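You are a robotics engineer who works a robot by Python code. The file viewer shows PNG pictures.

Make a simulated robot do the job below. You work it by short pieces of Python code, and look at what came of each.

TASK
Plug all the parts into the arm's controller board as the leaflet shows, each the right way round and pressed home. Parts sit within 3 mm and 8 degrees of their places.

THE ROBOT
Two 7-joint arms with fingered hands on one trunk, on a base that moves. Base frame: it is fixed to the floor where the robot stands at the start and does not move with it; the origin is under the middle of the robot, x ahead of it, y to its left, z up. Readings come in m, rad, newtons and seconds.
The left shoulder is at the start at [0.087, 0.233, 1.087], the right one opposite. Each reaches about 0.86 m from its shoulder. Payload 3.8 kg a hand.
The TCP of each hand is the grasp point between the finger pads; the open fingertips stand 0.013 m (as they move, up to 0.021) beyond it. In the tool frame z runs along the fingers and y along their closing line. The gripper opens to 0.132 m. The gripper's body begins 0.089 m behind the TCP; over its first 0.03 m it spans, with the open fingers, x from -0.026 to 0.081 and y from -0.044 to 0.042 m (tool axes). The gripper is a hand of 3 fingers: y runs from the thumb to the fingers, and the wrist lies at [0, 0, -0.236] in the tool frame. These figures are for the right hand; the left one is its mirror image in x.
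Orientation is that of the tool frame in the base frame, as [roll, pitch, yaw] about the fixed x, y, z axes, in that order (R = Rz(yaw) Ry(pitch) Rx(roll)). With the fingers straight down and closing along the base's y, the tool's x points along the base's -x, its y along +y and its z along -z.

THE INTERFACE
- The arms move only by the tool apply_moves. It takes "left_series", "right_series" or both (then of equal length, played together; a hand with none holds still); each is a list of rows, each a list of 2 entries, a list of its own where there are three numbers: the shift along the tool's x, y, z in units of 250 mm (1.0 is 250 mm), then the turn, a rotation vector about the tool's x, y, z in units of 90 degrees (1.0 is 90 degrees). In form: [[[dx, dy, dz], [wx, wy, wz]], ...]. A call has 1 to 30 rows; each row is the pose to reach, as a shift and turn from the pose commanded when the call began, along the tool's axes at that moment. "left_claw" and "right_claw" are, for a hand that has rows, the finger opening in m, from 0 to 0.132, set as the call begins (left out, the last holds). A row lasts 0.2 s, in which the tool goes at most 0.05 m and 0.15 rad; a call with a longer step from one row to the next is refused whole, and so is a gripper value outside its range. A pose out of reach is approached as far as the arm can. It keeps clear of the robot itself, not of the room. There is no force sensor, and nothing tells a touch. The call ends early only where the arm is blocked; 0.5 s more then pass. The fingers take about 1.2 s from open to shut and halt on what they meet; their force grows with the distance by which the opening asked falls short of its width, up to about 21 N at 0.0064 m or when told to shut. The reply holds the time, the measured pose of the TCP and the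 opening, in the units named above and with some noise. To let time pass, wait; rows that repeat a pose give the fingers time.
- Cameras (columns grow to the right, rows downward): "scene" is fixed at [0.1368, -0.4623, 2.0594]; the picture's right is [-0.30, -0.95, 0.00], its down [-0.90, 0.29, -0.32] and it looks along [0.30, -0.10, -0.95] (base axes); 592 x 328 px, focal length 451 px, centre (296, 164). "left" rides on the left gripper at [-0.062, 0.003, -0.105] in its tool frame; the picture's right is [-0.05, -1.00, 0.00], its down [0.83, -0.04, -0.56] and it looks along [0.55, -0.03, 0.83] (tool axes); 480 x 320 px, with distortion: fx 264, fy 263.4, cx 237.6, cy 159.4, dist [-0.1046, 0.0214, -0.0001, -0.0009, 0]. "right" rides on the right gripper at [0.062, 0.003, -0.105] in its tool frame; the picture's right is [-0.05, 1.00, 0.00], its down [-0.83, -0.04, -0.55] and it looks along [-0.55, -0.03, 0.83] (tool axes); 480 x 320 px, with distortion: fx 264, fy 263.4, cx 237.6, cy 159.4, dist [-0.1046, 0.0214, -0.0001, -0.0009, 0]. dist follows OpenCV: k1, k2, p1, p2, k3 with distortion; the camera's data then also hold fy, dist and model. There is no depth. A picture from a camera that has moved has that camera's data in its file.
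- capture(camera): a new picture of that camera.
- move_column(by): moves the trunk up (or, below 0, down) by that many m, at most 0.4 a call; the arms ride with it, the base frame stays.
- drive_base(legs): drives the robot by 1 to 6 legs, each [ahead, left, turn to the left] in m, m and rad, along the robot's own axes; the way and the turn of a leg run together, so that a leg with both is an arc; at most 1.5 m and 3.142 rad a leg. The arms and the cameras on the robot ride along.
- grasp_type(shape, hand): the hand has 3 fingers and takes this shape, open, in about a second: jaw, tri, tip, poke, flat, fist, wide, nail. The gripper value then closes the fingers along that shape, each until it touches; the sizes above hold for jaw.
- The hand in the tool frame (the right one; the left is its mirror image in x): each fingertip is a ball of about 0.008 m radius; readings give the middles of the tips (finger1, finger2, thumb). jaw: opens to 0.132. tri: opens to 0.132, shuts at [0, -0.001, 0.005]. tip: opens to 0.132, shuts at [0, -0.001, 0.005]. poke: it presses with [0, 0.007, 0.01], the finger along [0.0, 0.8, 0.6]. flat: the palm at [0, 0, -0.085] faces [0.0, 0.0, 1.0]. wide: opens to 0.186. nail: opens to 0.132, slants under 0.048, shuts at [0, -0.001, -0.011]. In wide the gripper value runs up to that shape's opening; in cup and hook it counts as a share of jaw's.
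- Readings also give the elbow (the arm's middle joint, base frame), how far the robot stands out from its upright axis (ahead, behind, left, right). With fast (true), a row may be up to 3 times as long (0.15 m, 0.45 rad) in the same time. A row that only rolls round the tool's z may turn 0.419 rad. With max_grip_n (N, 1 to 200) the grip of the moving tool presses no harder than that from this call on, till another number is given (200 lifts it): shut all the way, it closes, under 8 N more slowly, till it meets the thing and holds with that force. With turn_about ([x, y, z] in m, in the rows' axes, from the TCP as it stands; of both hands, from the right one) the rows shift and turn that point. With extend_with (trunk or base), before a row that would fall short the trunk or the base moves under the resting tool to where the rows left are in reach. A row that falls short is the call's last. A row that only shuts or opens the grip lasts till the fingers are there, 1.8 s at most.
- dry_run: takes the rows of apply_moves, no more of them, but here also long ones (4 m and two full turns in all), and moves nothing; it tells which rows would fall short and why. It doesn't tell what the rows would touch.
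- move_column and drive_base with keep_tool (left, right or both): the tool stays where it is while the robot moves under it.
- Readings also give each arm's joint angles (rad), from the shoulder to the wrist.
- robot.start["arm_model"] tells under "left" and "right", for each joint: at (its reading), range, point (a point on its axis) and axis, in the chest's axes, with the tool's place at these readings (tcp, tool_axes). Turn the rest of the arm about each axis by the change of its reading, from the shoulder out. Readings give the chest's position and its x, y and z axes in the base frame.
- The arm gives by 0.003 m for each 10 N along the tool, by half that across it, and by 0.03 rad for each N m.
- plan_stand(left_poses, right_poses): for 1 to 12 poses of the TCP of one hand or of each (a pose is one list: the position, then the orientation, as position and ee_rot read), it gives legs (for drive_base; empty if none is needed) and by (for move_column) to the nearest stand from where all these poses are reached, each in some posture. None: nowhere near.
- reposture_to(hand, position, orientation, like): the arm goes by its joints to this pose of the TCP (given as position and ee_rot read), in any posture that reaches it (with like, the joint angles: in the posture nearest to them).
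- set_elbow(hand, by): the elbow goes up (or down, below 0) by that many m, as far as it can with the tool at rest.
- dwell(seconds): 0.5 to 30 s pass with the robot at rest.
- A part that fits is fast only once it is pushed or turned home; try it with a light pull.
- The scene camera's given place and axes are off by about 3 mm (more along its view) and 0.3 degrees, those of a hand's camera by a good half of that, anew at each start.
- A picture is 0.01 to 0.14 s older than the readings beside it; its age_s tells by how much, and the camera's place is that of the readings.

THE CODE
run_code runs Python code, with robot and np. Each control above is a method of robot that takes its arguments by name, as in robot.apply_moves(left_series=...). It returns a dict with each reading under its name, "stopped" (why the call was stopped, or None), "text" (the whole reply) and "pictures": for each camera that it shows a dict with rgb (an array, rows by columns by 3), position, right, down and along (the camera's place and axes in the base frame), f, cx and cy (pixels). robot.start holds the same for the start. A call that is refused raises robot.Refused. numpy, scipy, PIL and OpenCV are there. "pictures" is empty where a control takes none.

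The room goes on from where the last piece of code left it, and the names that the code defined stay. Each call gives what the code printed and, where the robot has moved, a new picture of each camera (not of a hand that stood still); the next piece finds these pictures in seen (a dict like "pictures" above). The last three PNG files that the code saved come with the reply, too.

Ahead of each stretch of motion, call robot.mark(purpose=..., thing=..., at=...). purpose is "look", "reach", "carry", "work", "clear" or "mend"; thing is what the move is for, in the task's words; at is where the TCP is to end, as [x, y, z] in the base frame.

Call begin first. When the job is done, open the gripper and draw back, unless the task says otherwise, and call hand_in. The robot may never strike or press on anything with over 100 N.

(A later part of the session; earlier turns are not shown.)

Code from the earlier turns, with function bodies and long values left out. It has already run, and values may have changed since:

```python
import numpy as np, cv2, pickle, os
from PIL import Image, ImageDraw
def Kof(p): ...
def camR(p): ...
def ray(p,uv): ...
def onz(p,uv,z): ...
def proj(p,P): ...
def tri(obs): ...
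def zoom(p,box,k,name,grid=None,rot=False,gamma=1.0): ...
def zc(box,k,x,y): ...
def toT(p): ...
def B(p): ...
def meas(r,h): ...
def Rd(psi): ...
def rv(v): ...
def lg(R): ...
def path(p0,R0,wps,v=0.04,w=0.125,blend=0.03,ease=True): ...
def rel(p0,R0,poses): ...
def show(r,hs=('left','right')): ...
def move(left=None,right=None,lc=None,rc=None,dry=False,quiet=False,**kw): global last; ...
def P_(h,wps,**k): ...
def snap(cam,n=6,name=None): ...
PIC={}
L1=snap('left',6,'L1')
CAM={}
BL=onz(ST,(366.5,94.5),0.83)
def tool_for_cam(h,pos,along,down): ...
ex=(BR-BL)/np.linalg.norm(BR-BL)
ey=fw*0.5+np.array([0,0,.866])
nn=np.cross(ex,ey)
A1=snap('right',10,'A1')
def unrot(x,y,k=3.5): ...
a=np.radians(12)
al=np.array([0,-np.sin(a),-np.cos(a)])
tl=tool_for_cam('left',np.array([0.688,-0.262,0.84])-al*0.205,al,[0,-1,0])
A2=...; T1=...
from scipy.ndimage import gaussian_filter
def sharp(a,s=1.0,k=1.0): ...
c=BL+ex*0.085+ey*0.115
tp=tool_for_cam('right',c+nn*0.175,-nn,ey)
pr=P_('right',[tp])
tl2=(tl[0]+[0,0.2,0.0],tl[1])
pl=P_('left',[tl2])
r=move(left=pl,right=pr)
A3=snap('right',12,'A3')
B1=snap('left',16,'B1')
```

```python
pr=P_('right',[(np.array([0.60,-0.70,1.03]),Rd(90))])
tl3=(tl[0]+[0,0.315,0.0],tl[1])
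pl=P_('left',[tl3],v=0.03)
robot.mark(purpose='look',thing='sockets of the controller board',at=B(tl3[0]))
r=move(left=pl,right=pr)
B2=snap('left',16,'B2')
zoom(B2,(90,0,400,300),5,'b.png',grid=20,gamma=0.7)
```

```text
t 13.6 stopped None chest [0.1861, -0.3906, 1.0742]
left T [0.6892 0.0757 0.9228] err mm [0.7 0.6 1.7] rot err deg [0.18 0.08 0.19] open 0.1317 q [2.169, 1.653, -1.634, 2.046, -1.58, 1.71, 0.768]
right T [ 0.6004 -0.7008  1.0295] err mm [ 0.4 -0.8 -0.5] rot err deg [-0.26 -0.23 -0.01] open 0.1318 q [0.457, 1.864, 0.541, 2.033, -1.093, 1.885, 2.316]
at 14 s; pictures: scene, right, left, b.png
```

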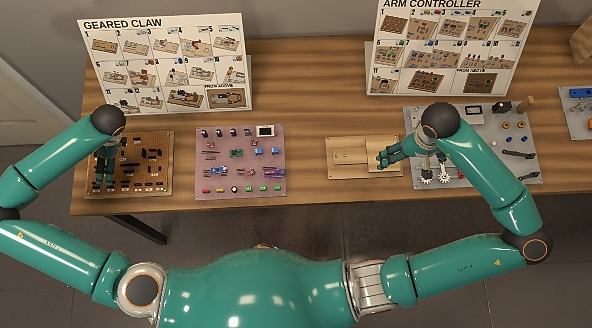

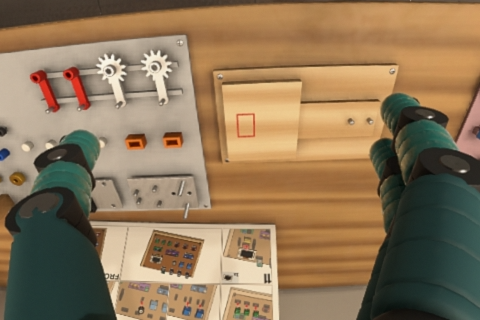

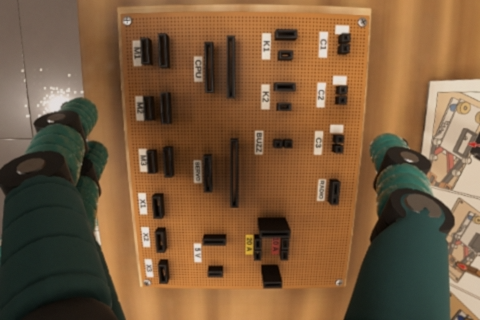

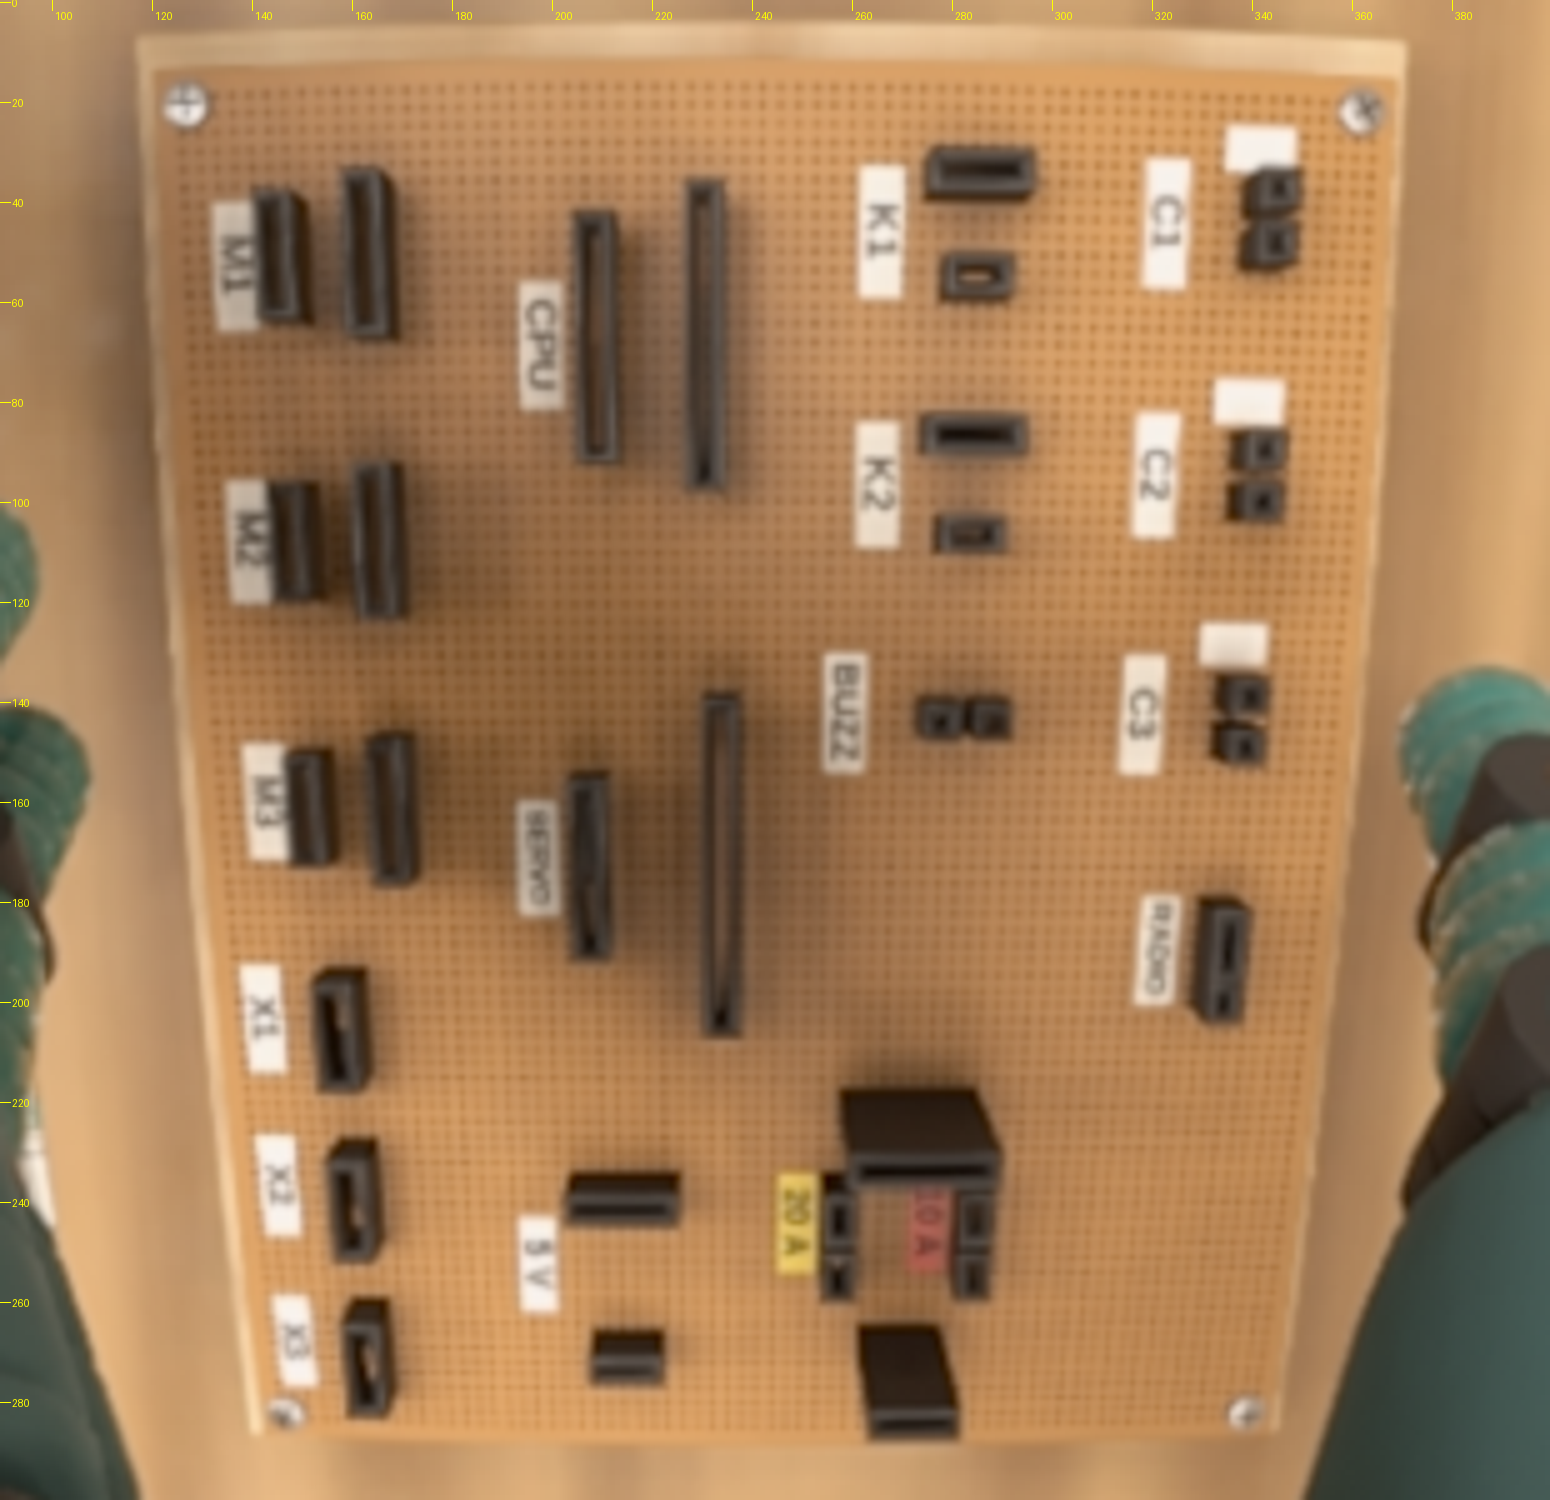

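```python
bb=(90,0,400,300)
z5=lambda x,y: zc(bb,5,x,y)
for k,(a,b) in {'screwNR':((230,778),(286,1413)),'screwFR':((1322,779),(1246,1414)),'10A lab':((960,585),(927,1273)),'5V lab':((520,513),(538,1216)),'radio lab':((1208,124),(1162,896)),
 'oledL':((960,347),(922,1168)),'oledR':((950,686),(912,1424)),'5VL':((615,469),(622,1210)),'5VR':((618,678),(627,1370)),'f20':((860,519),(838,1246)),'f10':((1013,520),(974,1248)),'X3':((318,685),(365,1365)),'X1':((298,263),(338,1035)),'radio':((1287,160),(1228,955))}.items():
    print(k,*tri([(B1,z5(*a)),(B2,z5(*b))]))
t45=lambda x,y: zc((60,0),4.5,x,y)
print('tray screws',tri([(T1,t45(216,33)),(B1,(127.5,241.5))]),tri([(T1,t45(1415,35)),(B1,(354.5,241.5))]))
for n in('L1','T1','B1','B2'):
    p=PIC[n];t,R=p['cmd'];tm,Rm=meas(p['read'],'left')
    print(n,'cam in cmd',R.T@(p['position']-t),np.degrees(lg(CAM['left'][1].T@R.T@camR(p))),'in meas',Rm.T@(p['position']-tm),np.degrees(lg(CAM['left'][1].T@Rm.T@camR(p))))
def ortho(p,z,u0,u1,v0,v1,res):
    """top view: picture right = -v, up = +u"""
    U=np.arange(u1,u0,-res);V=np.arange(v1,v0,-res);VV,UU=np.meshgrid(V,U)
    uv=proj(p,np.c_[UU.ravel(),VV.ravel(),np.full(UU.size,z)]).astype(np.float32).reshape(*UU.shape,2)
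    return cv2.remap(p['rgb'].astype(np.float32),uv[...,0],uv[...,1],cv2.INTER_CUBIC)
print(open('pics/'+sorted(f for f in os.listdir('pics') if f.endswith('left.json'))[-1]).read())
```

```text
screwNR [ 0.6098 -0.0591  0.8411] [array([-0.2,  0. ]), array([ 0.2, -0. ])]
screwFR [ 0.7801 -0.0588  0.8424] [array([-0.4, -0. ]), array([0.4, 0.1])]
10A lab [ 0.722  -0.0294  0.8417] [array([-0.6, -0. ]), array([0.5, 0. ])]
5V lab [ 0.6565 -0.0189  0.8412] [array([-0.4, -0. ]), array([ 0.4, -0. ])]
radio lab [0.7564 0.0372 0.8424] [array([-0.3,  0. ]), array([0.3, 0. ])]
oledL [0.7171 0.0023 0.8646] [array([-1.1, -0. ]), array([0.9, 0.1])]
oledR [ 0.7171 -0.0417  0.8648] [array([-0.7, -0. ]), array([0.6, 0.1])]
5VL [ 0.6715 -0.0128  0.8497] [array([-0.5, -0. ]), array([ 0.5, -0. ])]
5VR [ 0.6715 -0.0426  0.8498] [array([-0.4,  0. ]), array([ 0.3, -0. ])]
f20 [ 0.7062 -0.0198  0.8489] [array([-0.6, -0. ]), array([0.5, 0. ])]
f10 [ 0.728  -0.0197  0.85  ] [array([-0.5, -0. ]), array([0.4, 0. ])]
X3 [ 0.627  -0.0437  0.848 ] [array([-0.1,  0. ]), array([ 0.1, -0. ])]
X1 [0.6273 0.0162 0.8486] [array([-0.2, -0. ]), array([ 0.2, -0. ])]
radio [0.7646 0.0303 0.8512] [array([-0.6,  0. ]), array([0.5, 0.1])]
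tray screws (array([ 0.5866, -0.1445,  0.8236]), [array([1.4, 0.1]), array([-1.2,  0.2])]) (array([ 0.797 , -0.1438,  0.8241]), [array([ 1.5, -0.2]), array([-1.3, -0.2])])
L1 cam in cmd [-0.063   0.0036 -0.1035] [0. 0. 0.] in meas [-0.063   0.0036 -0.1035] [0. 0. 0.]
T1 cam in cmd [-0.0606  0.003  -0.1041] [ 0.1637 -0.0414 -0.1554] in meas [-0.0603  0.0038 -0.1053] [ 0.0409 -0.0133  0.1024]
B1 cam in cmd [-0.0625  0.0021 -0.1035] [-0.0474  0.0296 -0.0628] in meas [-0.0621  0.0007 -0.1027] [-0.0531  0.0398  0.0525]
B2 cam in cmd [-0.0614  0.002  -0.1035] [ 0.1709  0.0949 -0.1177] in meas [-0.0604  0.0028 -0.1019] [-0.0094  0.1316  0.0832]
{"position": [0.6899, -0.0909, 1.0399], "right": [0.9654, -0.2611, 0.0012], "down": [-0.2558, -0.9448, 0.205], "along": [-0.0524, -0.1982, -0.9788], "f": 264.0, "cx": 237.6, "cy": 159.4, "fy": 263.4, "dist": [-0.1046, 0.0214, -0.0001, -0.0009, 0], "model": "radial", "age_s": 0.051}
at 14 s; pictures: none, as the robot has not moved
```

```python
def dots(p,mask=None):
    g=p['rgb'].astype(np.float32).mean(2);l=np.log(g+5)
    d=gaussian_filter(l,0.55)-gaussian_filter(l,1.6)
    return d
d=dots(B2)
q=dict(B2);q['rgb']=d
for n in('B1','B2'):
    q=dict(PIC[n]);q['rgb']=np.clip(dots(q),-.03,.03)
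    o=ortho(q,0.8415,0.615,0.775,-0.05,0.04 if n=='B1' else 0.14,0.0004)
    F=np.abs(np.fft.fftshift(np.fft.fft2((o-o.mean())*np.outer(np.hanning(o.shape[0]),np.hanning(o.shape[1])),(4096,4096))))
    f=np.fft.fftshift(np.fft.fftfreq(4096,0.4))
    for nm,sl in(('v',(slice(2048-60,2048+60),slice(2048+500,2048+800))),('u',(slice(2048+500,2048+800),slice(2048-60,2048+60)))):
        i,j=np.unravel_index(F[sl].argmax(),F[sl].shape);fi,fj=f[sl[0]][i],f[sl[1]][j]
        print(n,nm,1/np.hypot(fi,fj),np.degrees(np.arctan2(fi,fj)))
o=ortho(B2,0.8415,0.595,0.795,-0.08,0.165,0.00016)
Image.fromarray(np.clip(255*(np.clip(o,0,255)/255)**.7,0,255).astype(np.uint8)).save('a.png')
```

```text
B1 v 2.54805598755832 0.0
B1 u 2.54805598755832 90.0
B2 v 2.54015503875969 0.0
B2 u 2.54015503875969 90.0
at 14 s; pictures: a.png
```

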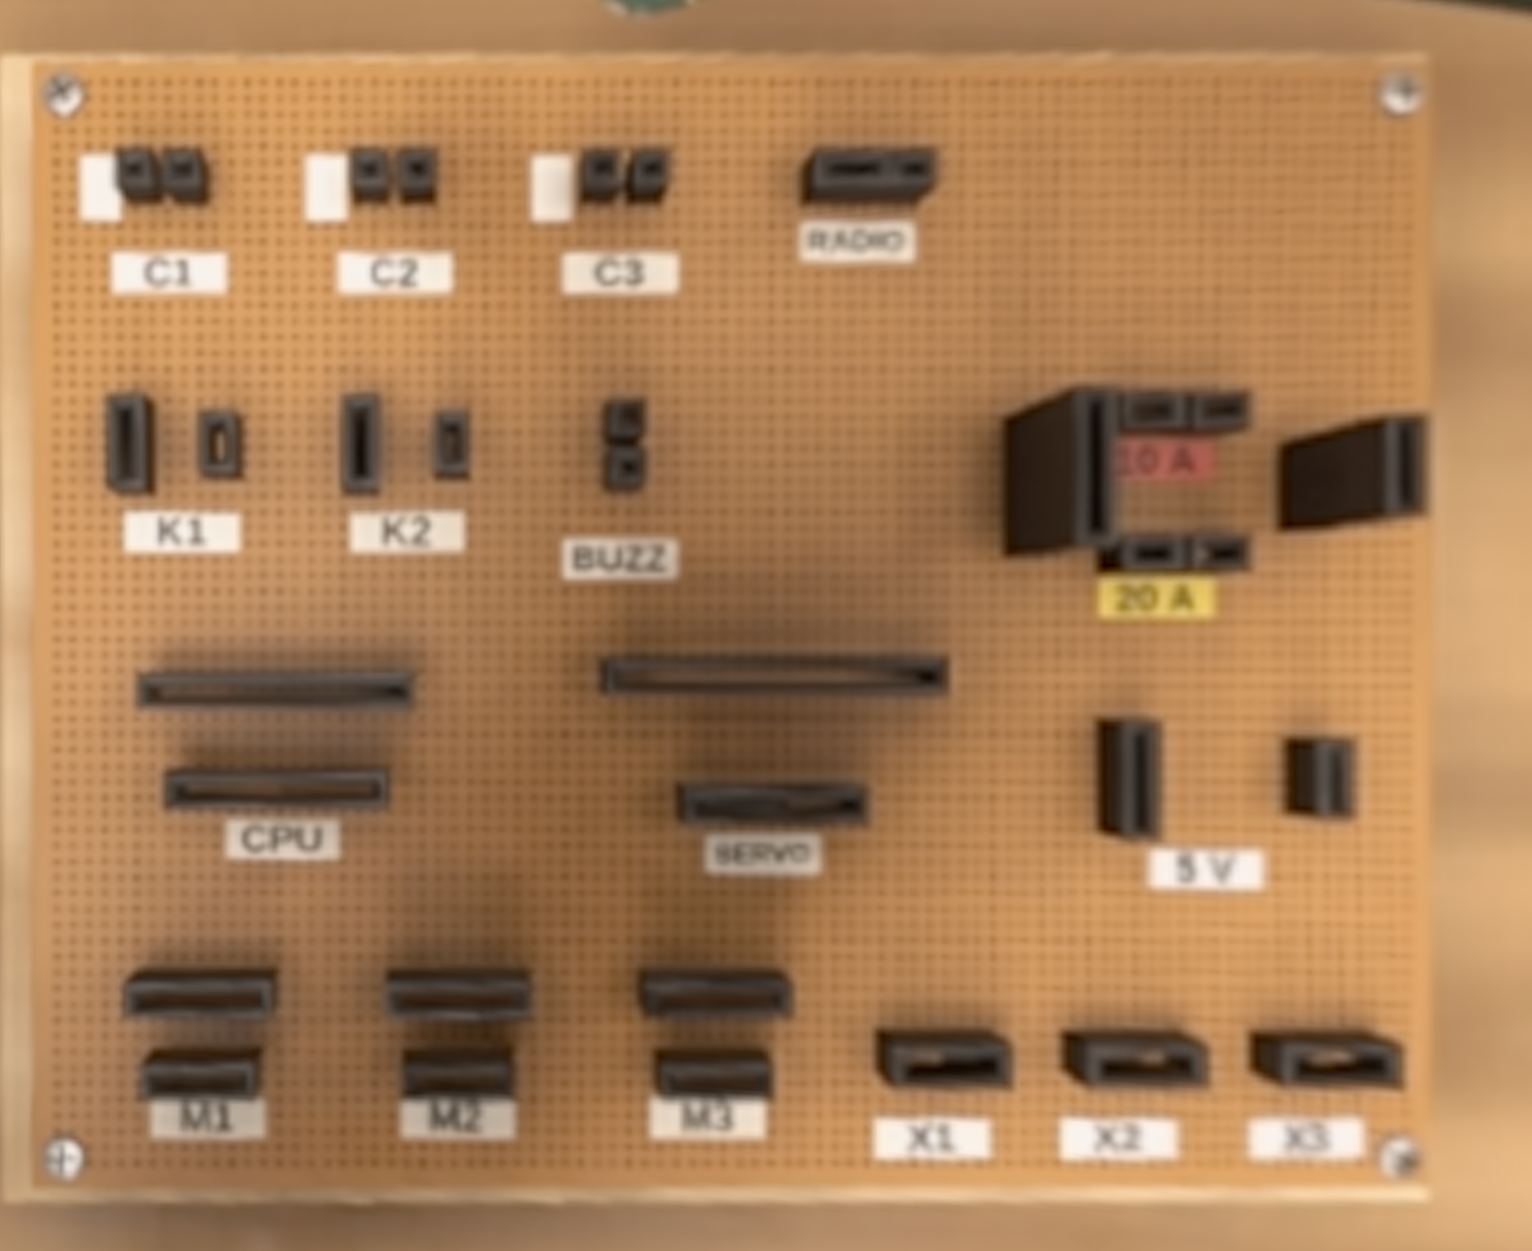

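```python
lib3 = r'''
from scipy.ndimage import gaussian_filter, binary_erosion, binary_dilation, map_coordinates
from scipy.optimize import minimize, least_squares
ZB=0.8415;PIT=0.00254
def withpose(p,pos,R):
    q=dict(p);q['position']=np.array(pos);q['right'],q['down'],q['along']=R[:,0],R[:,1],R[:,2];return q
_N={}
def normrays(p):
    k=p['rgb'].shape[:2]
    if k not in _N:
        K,d=Kof(p);xx,yy=np.meshgrid(np.arange(k[1]),np.arange(k[0]))
        n=cv2.undistortPointsIter(np.c_[xx.ravel(),yy.ravel()].astype(float).reshape(-1,1,2),K,d,None,None,(3,50,1e-9)).reshape(-1,2)
        _N[k]=np.c_[n,np.ones(len(n))]
    return _N[k]
def plane(N,pos,R,z):
    r=N@R.T;return pos[:2]+r[:,:2]*((z-pos[2])/r[:,2])[:,None]
def gridmask(p):
    a=gaussian_filter(p['rgb'].astype(np.float32),(0.8,0.8,0))+1
    rg=a[...,1]/a[...,0];bg=a[...,2]/a[...,0];l=np.log(a.mean(2))
    m=(rg>0.50)&(rg<0.73)&(bg>0.12)&(bg<0.52)&(a[...,0]>55)
    g=np.hypot(*np.gradient(gaussian_filter(l,1.0)))
    m&=g<0.045
    return binary_erosion(m,iterations=2)
def gridloc(p,ph=None,shift=(0,0),verb=True):
    pos=np.array(p['position'],float)+[shift[0],shift[1],0];R=camR(p)
    l=np.log(p['rgb'].astype(np.float32).mean(2)+5);m=gridmask(p)
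    d=np.clip(gaussian_filter(l,0.4)-gaussian_filter(l,2.0),-.12,.12).ravel()
    N=normrays(p);X=plane(N,pos,R,ZB)
    ok=m.ravel()&(X[:,0]>0.613)&(X[:,0]<0.779)&(X[:,1]>-0.059)&(X[:,1]<0.153)
    N=N[ok];d=d[ok];X=X[ok];k=2*np.pi/PIT
    if ph is None:
        return np.array([-np.angle(np.sum(-d*np.exp(-1j*k*X[:,j])))/k for j in (0,1)])
    c0=np.r_[X.mean(0),ZB]
    def pose(x):
        Q=rv(x[3:]*0.01);return c0+Q@(pos-c0)+x[:3]*0.001,Q@R
    def score(x):
        Y=plane(N,*pose(x),ZB)-ph
        return np.sum(d*(np.cos(k*Y[:,0])+np.cos(k*Y[:,1])))/np.abs(d).sum()
    best=None
    for dz in(-2,-1,0,1,2):
      for rz in(-0.6,0,0.6):
        x=np.array([0,0,dz,0,0,rz],float);Y=plane(N,*pose(x),ZB)-ph
        for j in(0,1): x[j]=np.angle(np.sum(-d*np.exp(-1j*k*Y[:,j])))/k*1000
        sc=score(x)
        if best is None or sc<best[0]:best=(sc,x)
    o=minimize(lambda x:score(x)+2e-3*np.sum((x[3:5]/0.5)**2),best[1],method='BFGS')
    q=withpose(p,*pose(o.x));q['raw']=p.get('raw',(p['position'],camR(p)))
    if verb:print('grid: n',len(d),'score %.2f'%-o.fun,'shift at board mm',np.round(o.x[:3]+[shift[0]*1e3,shift[1]*1e3,0],2),'rot deg',np.round(np.degrees(o.x[3:]*.01),2))
    return q
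def ortho(p,z,u0,u1,v0,v1,res):
    U=np.arange(u1-res/2,u0,-res);V=np.arange(v1-res/2,v0,-res);VV,UU=np.meshgrid(V,U)
    uv=proj(p,np.c_[UU.ravel(),VV.ravel(),np.full(UU.size,z)]).astype(np.float32).reshape(*UU.shape,2)
    return cv2.remap(p['rgb'].astype(np.float32),uv[...,0],uv[...,1],cv2.INTER_CUBIC)
def orthoim(p,z,u0,u1,v0,v1,res,gamma=0.7,tick=0.005,rects=(),gain=1):
    o=ortho(p,z,u0,u1,v0,v1,res)*gain
    im=Image.fromarray((255*(np.clip(o,0,255)/255)**gamma).astype(np.uint8));d=ImageDraw.Draw(im)
    for u in np.arange(np.ceil(u0/tick)*tick,u1,tick):
        y=(u1-u)/res;d.line([0,y,8,y],fill=(0,255,255));d.text((10,y-5),'%d'%round(u*1000),fill=(0,255,255))
    for v in np.arange(np.ceil(v0/tick)*tick,v1,tick):
        x=(v1-v)/res;d.line([x,0,x,8],fill=(0,255,255));d.text((x-8,9),'%d'%round(v*1000),fill=(0,255,255))
    for (cu,cv,su,sv) in rects:
        d.rectangle([(v1-cv-sv/2)/res,(u1-cu-su/2)/res,(v1-cv+sv/2)/res,(u1-cu+su/2)/res],outline=(0,255,0))
    return im
def tile(ims,name,cols=None):
    cols=cols or len(ims);w=max(i.width for i in ims);h=max(i.height for i in ims)
    o=Image.new('RGB',(w*cols,h*(-(-len(ims)//cols))))
    for k,i in enumerate(ims):o.paste(i,(w*(k%cols),h*(k//cols)))
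    o.save(name)
'''
open('lib3.py','w').write(lib3);exec(lib3)
PH=gridloc(B2);print(PH, gridloc(B1))
B2g=gridloc(B2,PH);B1g=gridloc(B1,PH)
for k,(a,b) in {'screwNR':((230,778),(286,1413)),'screwFR':((1322,779),(1246,1414)),'10A lab':((960,585),(927,1273)),'5V lab':((520,513),(538,1216)),'radio lab':((1208,124),(1162,896)),
 'oledL':((960,347),(922,1168)),'oledR':((950,686),(912,1424)),'5VL':((615,469),(622,1210)),'5VR':((618,678),(627,1370)),'f20':((860,519),(838,1246)),'f10':((1013,520),(974,1248)),'X3':((318,685),(365,1365)),'X1':((298,263),(338,1035)),'radio':((1287,160),(1228,955))}.items():
    print(k,*tri([(B1g,z5(*a)),(B2g,z5(*b))]))
tile([orthoim(p,0.850,0.615,0.775,-0.06,0.05,0.000125,gamma=0.55) for p in(B1g,B2g)],'a.png')
orthoim(B2g,0.850,0.615,0.775,0.0,0.155,0.00011,gamma=0.55).save('b.png')
```

```text
[-0.0006  0.001 ] [0.0001 0.0012]
grid: n 28457 score 1.10 shift at board mm [0.01 0.02 0.01] rot deg [-0.07  0.09 -0.01]
grid: n 21828 score 1.13 shift at board mm [-0.64 -0.19 -0.52] rot deg [ 0.05  0.01 -0.01]
screwNR [ 0.6096 -0.0591  0.8414] [array([ 0., -0.]), array([-0.,  0.])]
screwFR [ 0.7798 -0.059   0.8419] [array([0.1, 0. ]), array([-0.1, -0. ])]
10A lab [ 0.7217 -0.0296  0.8413] [array([-0.1, -0. ]), array([0.1, 0. ])]
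5V lab [ 0.6562 -0.0191  0.841 ] [array([-0.1, -0. ]), array([ 0.1, -0. ])]
radio lab [0.7562 0.0371 0.8418] [array([ 0.2, -0. ]), array([-0.2, -0. ])]
oledL [0.7168 0.0021 0.8641] [array([-0.5, -0. ]), array([0.4, 0. ])]
oledR [ 0.7168 -0.0419  0.8645] [array([-0.2, -0. ]), array([0.1, 0. ])]
5VL [ 0.6712 -0.013   0.8495] [array([-0.1, -0. ]), array([ 0.1, -0. ])]
5VR [ 0.6712 -0.0427  0.8497] [array([ 0., -0.]), array([-0.,  0.])]
f20 [ 0.7059 -0.02    0.8486] [array([-0.1, -0. ]), array([0.1, 0. ])]
f10 [ 0.7277 -0.0199  0.8496] [array([0., 0.]), array([-0., -0.])]
X3 [ 0.6268 -0.0438  0.8481] [array([ 0.1, -0. ]), array([-0.1,  0. ])]
X1 [0.627  0.016  0.8482] [array([0.1, 0. ]), array([-0.1,  0. ])]
radio [0.7645 0.0302 0.8505] [array([-0.,  0.]), array([0., 0.])]
at 14 s; pictures: a.png, b.png
```

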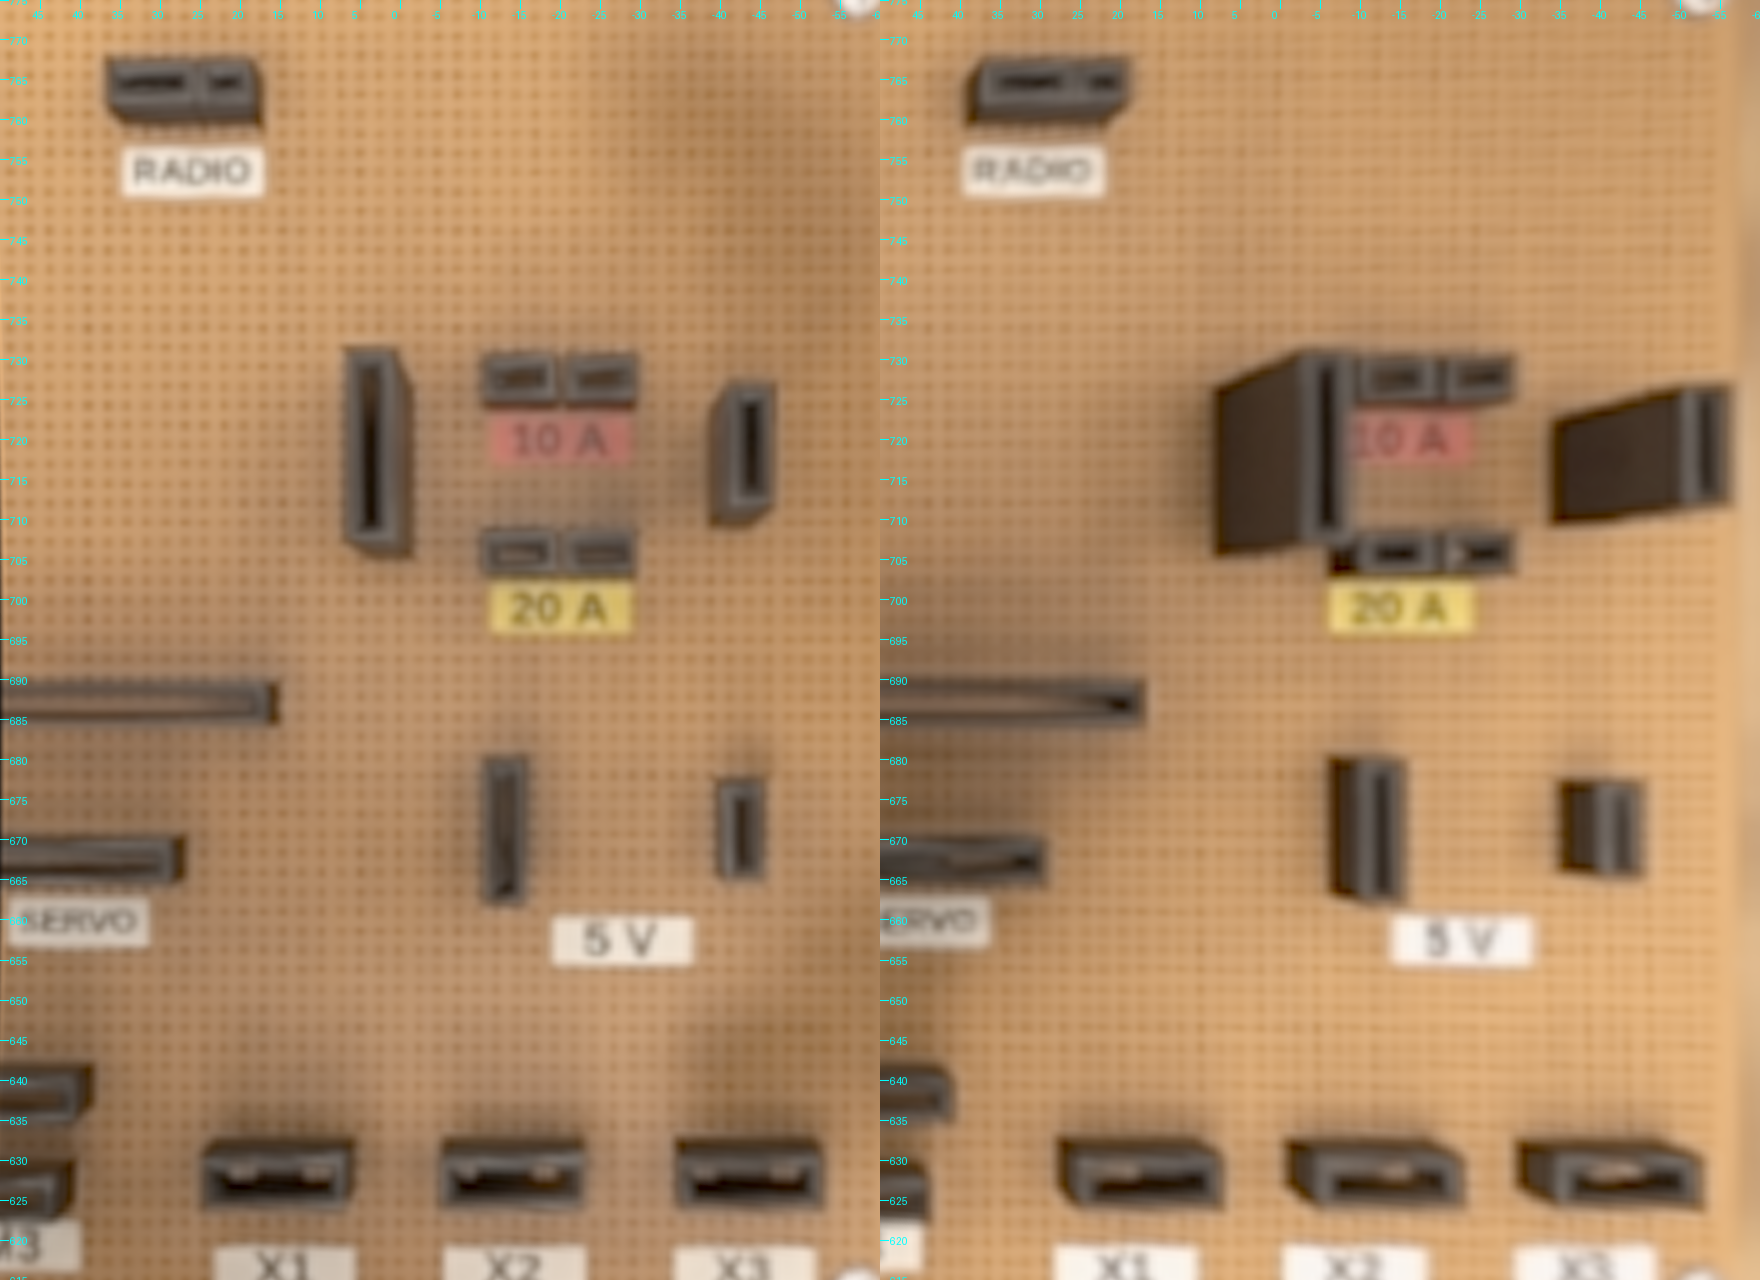

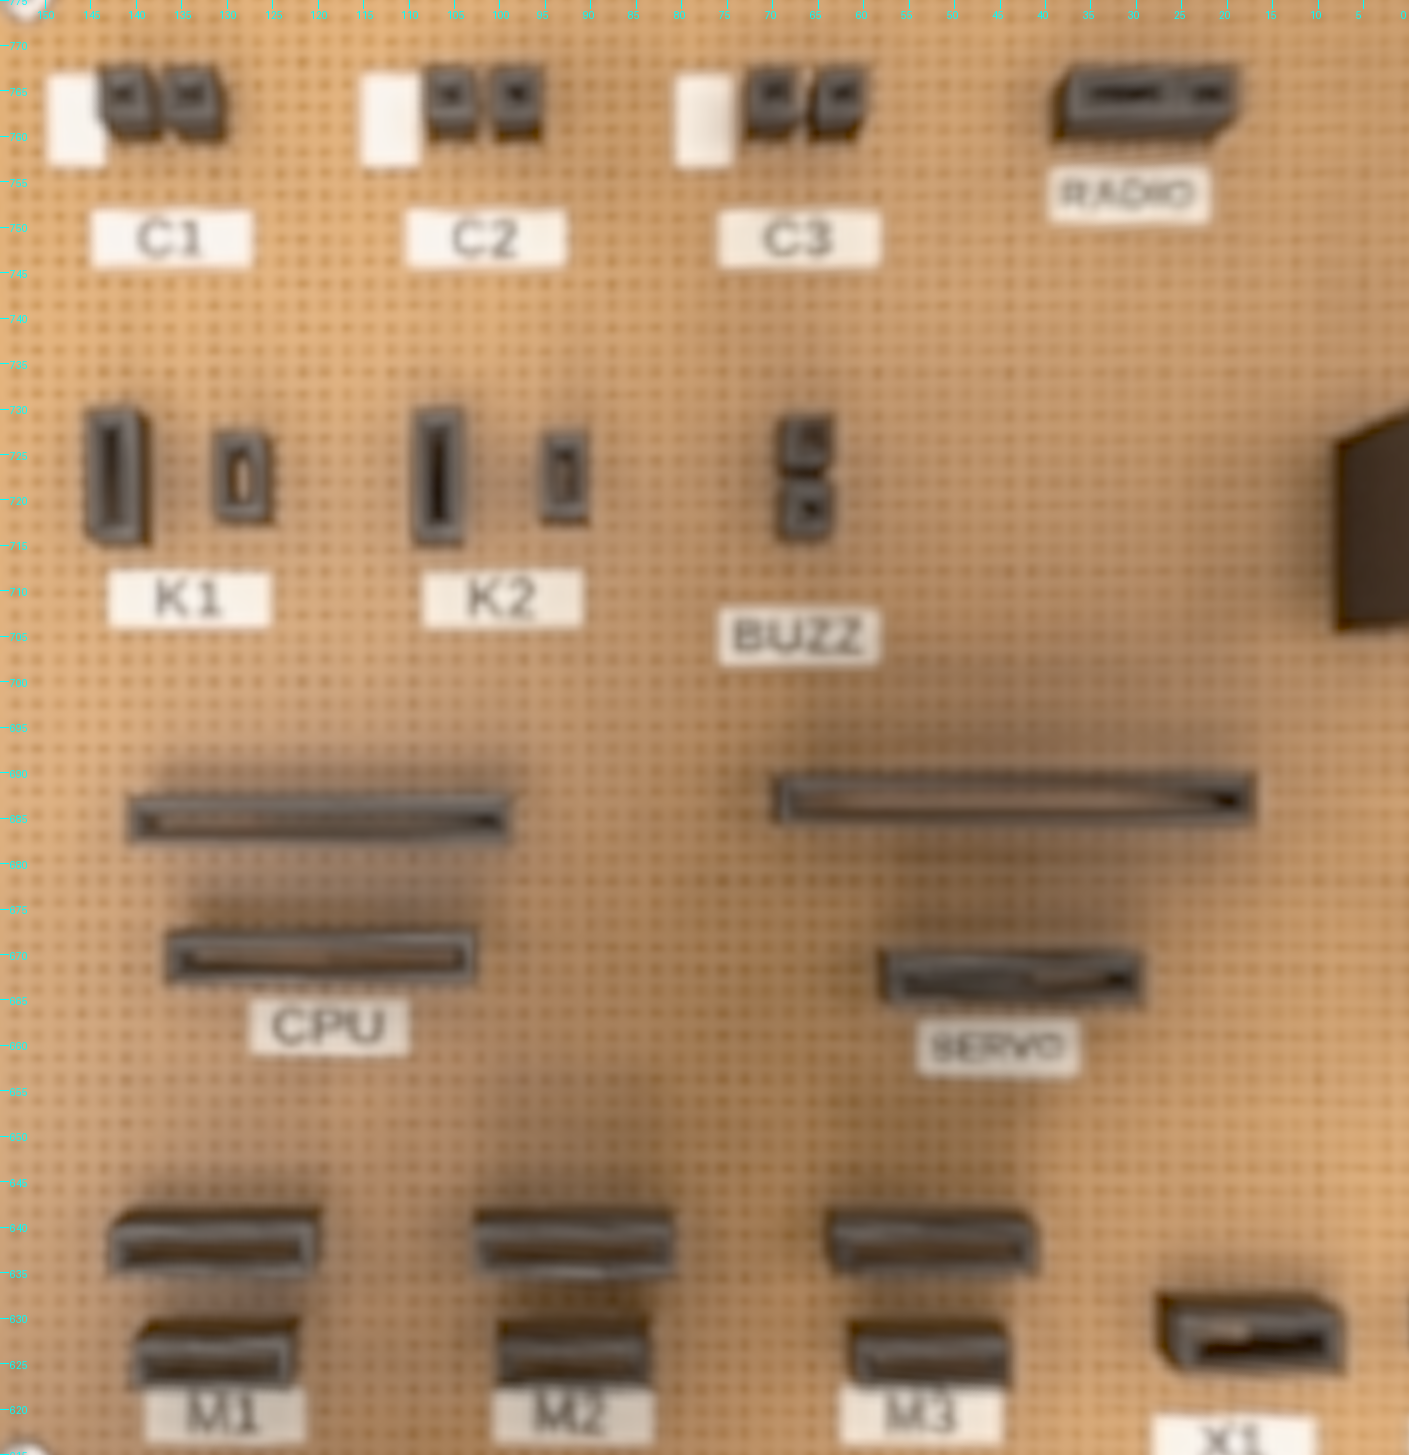

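```python
SOCK={'red':[(727.7,-15,6.3,9.5),(727.7,-24.9,6.3,9.5)],'yel':[(705.9,-15,6.3,9.5),(705.9,-24.9,6.3,9.5)],
'oled':[(716.9,2.1,22,5.5),(716.9,-41.9,14,5.5)],'5V':[(671.2,-13,18.5,5.5),(671.2,-42.8,12.5,5.5)],
'X1':[(627.2,16.1,6.5,18.5)],'X2':[(627.2,-13.9,6.5,18.5)],'X3':[(627.2,-43.9,6.5,18.5)],
'servo':[(687.1,43.1,5.5,52.5),(667.3,43.1,5.5,28.5)],'cpu':[(685,119.9,5.5,42),(669.7,119.9,5.5,34)],
'M1':[(637.8,131.8,5.5,22.5),(625.1,131.8,5.5,17.5)],'M2':[(637.8,91.8,5.5,22.5),(625.1,91.8,5.5,17.5)],'M3':[(637.8,51.9,5.5,22.5),(625.1,51.9,5.5,17.5)],
'K1':[(722.8,142.8,15,5.8),(722.8,128.8,10,5.8)],'K2':[(722.8,106.9,15,5.8),(722.8,92.9,10,5.8)],
'buzz':[(726.5,66,5.7,5.7),(719,66,5.7,5.7)],'C1':[(764.8,141.7,5.7,5.7),(764.8,134.2,5.7,5.7)],'C2':[(764.8,105.7,5.7,5.7),(764.8,98.2,5.7,5.7)],'C3':[(764.8,69.7,5.7,5.7),(764.8,62.2,5.7,5.7)],'radio':[(764.8,27.5,5.5,18.3)]}
print('true move',B2g['position']-B1g['position'],np.degrees(lg(camR(B2g)@camR(B1g).T)))
for p in(B1g,B2g):
    t,R=p['cmd'];print(R.T@(p['position']-t),np.degrees(lg(CAM['left'][1].T@R.T@camR(p))))
zoom(sharp(L1['rgb'],1,.5),(30,0,280,135),7,'a.png',grid=10,gamma=0.8)
zoom(sharp(B1['rgb'],1,.5),(115,228,370,320),7,'b.png',grid=10,gamma=0.8)
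```

```text
true move [0.0009 0.1145 0.0001] [0.1017 0.0242 0.0721]
[-0.062   0.0027 -0.1031] [ 0.0032  0.0156 -0.0521]
[-0.0616  0.0017 -0.1034] [ 0.1049  0.0069 -0.1277]
at 14 s; pictures: a.png, b.png
```

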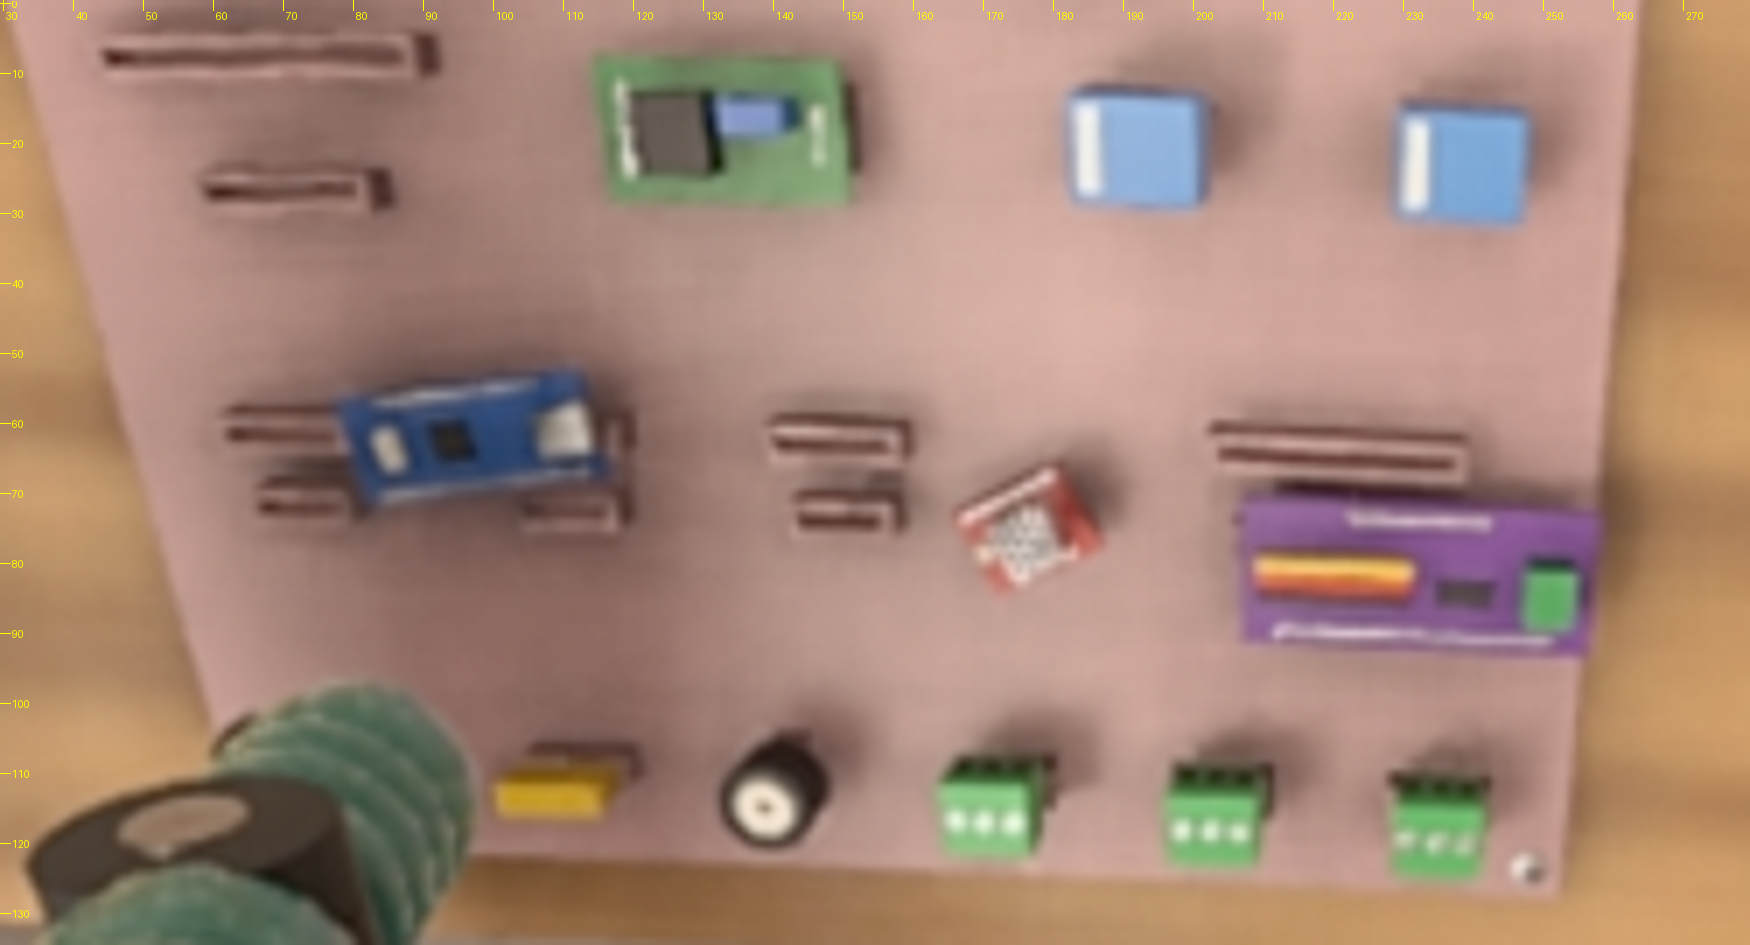

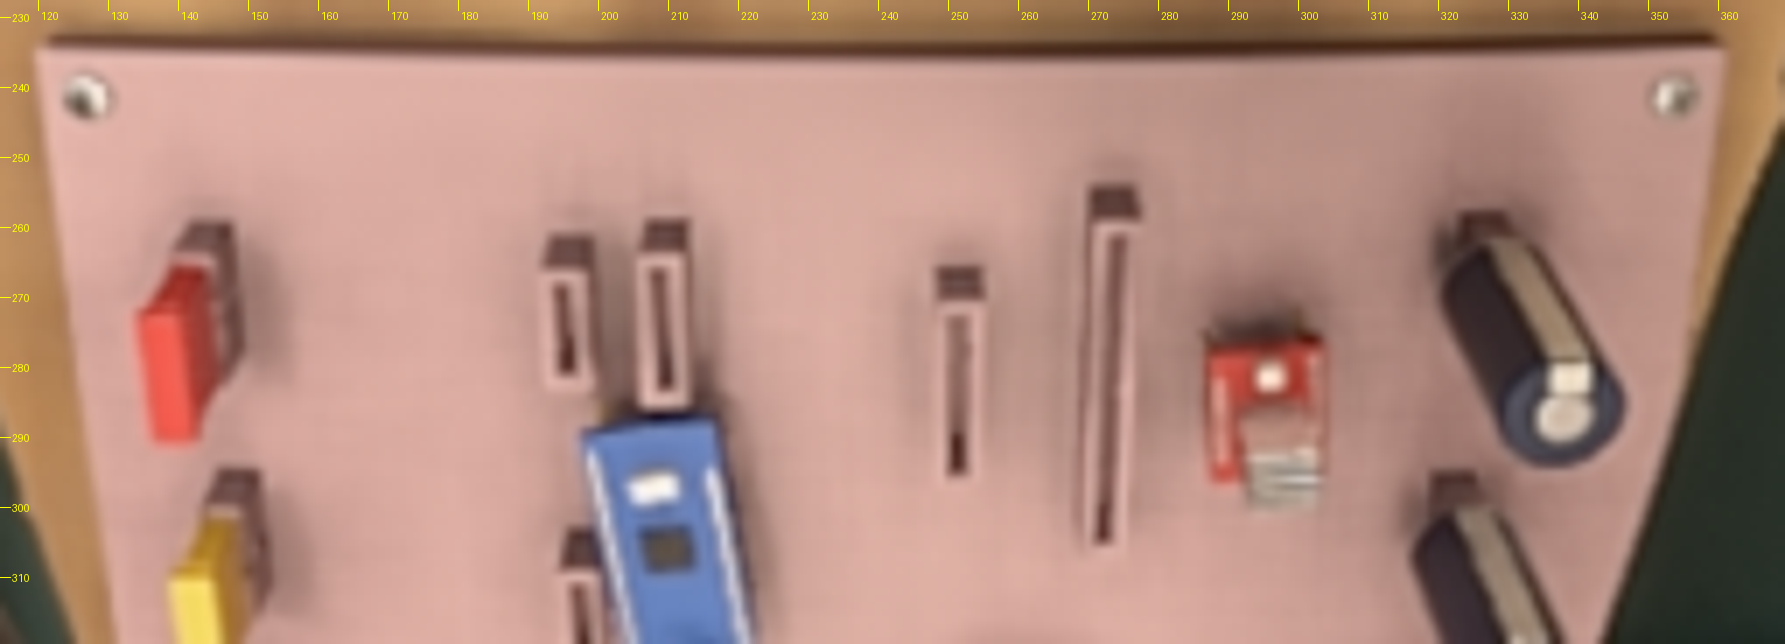

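```python
OBS={}
def add(n,box,k,d):
    for a,xy in d.items(): OBS.setdefault(n,{})[a]=np.array(zc(box,k,*xy))
add('T1',(60,0),4.5,dict(sNL=(216,33),sFL=(1415,35),sFR=(1299,1276),red=(257.5,166.5),yel=(270,417.5),buz=(289,658),nchip=(648,366),nbut=(638,299),nNL=(580,258),nFL=(684,245),nFR=(722,508),nNR=(617,521),c1=(1359,110),c2=(1345,396),c3=(1323,667),dA=(1122,197),dB=(569,877),dC=(1094,921),hL=(998,75),hS=(878,150),gNL=(872,568),gFL=(998,569),gFR=(992,782),gNR=(870,781),gind=(936,649),k1=(930,1018),k2=(923,1251),x1=(304,884),x2=(325,1091),x3=(349,1275),pNL=(511,1081),pFL=(639,1082),pFR=(651,1345),pNR=(530,1346),oNL=(1178,987),oFL=(1351,988),oFR=(1321,1224),oNR=(1156,1229)))
add('L1',(30,0),7,dict(sNR=(1527,867),yel=(551,799),buz=(765,807),nchip=(452,441),nbut=(390,449),nFL=(335,399),nNL=(364,511),nFR=(580,371),nNR=(609,481),gFL=(593,53),gFR=(839,60),gNR=(852,207),gNL=(610,200),gind=(668,133),k1=(1089,149),k2=(1415,165),x1=(986,822),x2=(1211,831),x3=(1436,843),pFL=(1241,500),pFR=(1600,512),pNR=(1587,657),pNL=(1243,641),dB=(986,553)))
add('B1',(115,228),7,dict(sNL=(90,97),sFL=(1674,96),red=(168,378),nchip=(668,549),nbut=(654,488),nNL=(580,431),nFL=(716,420),c1=(1563,417),dA=(1271,377),hL=(1115,222),hS=(961,300)))
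add('R0',(110,110),5,dict(sNR=(141,170),sNL=(925,308),sFR=(143,624),sFL=(753,710),buz=(581,330),nbut=(720,483),k1=(340,551),k2=(201,529),c1=(718,735),c2=(610,720),c3=(500,707),x1=(451,308),x2=(318,283),x3=(184,262),oNL=(335,607),oNR=(190,589),oFR=(190,654),oFL=(328,672),dB=(431,403),dA=(711,636),dC=(374,585)))
PIC['B1']=B1g;PIC['B2']=B2g
PRI={'B1':(1e-4,2e-4),'T1':(1e-3,.003),'L1':(2.5e-3,.005),'R0':(4e-3,.008)}
def bundle():
    names=list(OBS);pts=sorted({a for n in names for a in OBS[n]});pts=[a for a in pts if sum(a in OBS[n] for n in names)>1]
    X0=np.array([tri([(PIC[n],OBS[n][a]) for n in names if a in OBS[n]])[0] for a in pts])
    def cams(x): return {n:withpose(PIC[n],PIC[n]['position']+x[6*i:6*i+3],rv(x[6*i+3:6*i+6])@camR(PIC[n])) for i,n in enumerate(names)}
    def f(x):
        C=cams(x);X=x[6*len(names):].reshape(-1,3);out=[]
        for i,n in enumerate(names):
            ii=[j for j,a in enumerate(pts) if a in OBS[n]]
            out+=[((proj(C[n],X[ii])-np.array([OBS[n][pts[j]] for j in ii]))/0.3).ravel(),x[6*i:6*i+3]/PRI[n][0],x[6*i+3:6*i+6]/PRI[n][1]]
        zs=np.array([X[pts.index(a),2] for a in('sNL','sFL','sFR','sNR')]);out.append((zs-zs.mean())/1e-4)
        return np.concatenate(out)
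    o=least_squares(f,np.r_[np.zeros(6*len(names)),X0.ravel()],loss='soft_l1',x_scale=1e-3)
    print('rms',np.sqrt(np.mean(o.fun**2)))
    for i,n in enumerate(names):print(n,o.x[6*i:6*i+3]*1000,np.degrees(o.x[6*i+3:6*i+6]))
    return cams(o.x),dict(zip(pts,o.x[6*len(names):].reshape(-1,3)))
TC,TP=bundle()
for a,X in TP.items():print(a,np.round(X*1000,1),end=' | ')
orthoim(TC['T1'],0.845,0.585,0.795,-0.41,-0.15,0.00016,tick=0.01).save('a.png')
```

```text
rms 0.5594858311432722
T1 [ 0.6071  0.2659 -0.6887] [-0.0736 -0.0624 -0.1518]
L1 [ 0.0365 -1.5053  0.3649] [-0.1002 -0.1087  0.0141]
B1 [-0.0063  0.0005  0.0066] [-0.0001  0.0006  0.0002]
R0 [ 1.8377 -1.6922 -3.0325] [ 0.3171  0.0715 -0.0517]
buz [ 602.2 -252.4  844. ] | c1 [ 772.  -167.4  856.7] | c2 [ 772.9 -209.4  855.3] | c3 [ 771.9 -251.5  857. ] | dA [ 741.9 -176.6  835.7] | dB [ 647.1 -293.9  836.2] | dC [ 743.7 -304.   831.9] | gFL [ 723.  -238.4  834. ] | gFR [ 722.9 -276.4  834.4] | gNL [ 701.3 -238.1  834.8] | gNR [ 701.3 -276.3  833.8] | gind [ 711.9 -251.3  841. ] | hL [ 721.6 -156.1  831.2] | hS [ 701.9 -168.3  830.3] | k1 [ 711.9 -316.3  846.8] | k2 [ 711.9 -364.2  847. ] | nFL [ 669.8 -184.4  833.5] | nFR [ 675.3 -228.   833.5] | nNL [ 652.1 -186.2  834. ] | nNR [ 657.3 -230.1  834.2] | nbut [ 662.1 -193.5  835.9] | nchip [ 663.4 -204.2  834.9] | oFL [ 793.3 -316.8  835.8] | oFR [ 793.8 -368.9  835.6] | oNL [ 761.3 -318.2  830.7] | oNR [ 760.8 -371.   832.5] | pFL [ 657.5 -337.   832.5] | pFR [ 658.1 -397.2  833.7] | pNL [ 632.6 -337.2  832.2] | pNR [ 633.1 -397.2  834.7] | red [ 601.9 -172.3  843. ] | sFL [ 797.  -144.2  823.1] | sFR [ 797.  -391.   823.1] | sNL [ 586.8 -144.2  823.1] | sNR [ 586.6 -390.9  823.1] | x1 [ 601.5 -292.4  845. ] | x2 [ 601.2 -332.7  845. ] | x3 [ 601.5 -372.4  845.5] | yel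 [ 601.1 -212.1  841.8] |
at 14 s; pictures: a.png
```

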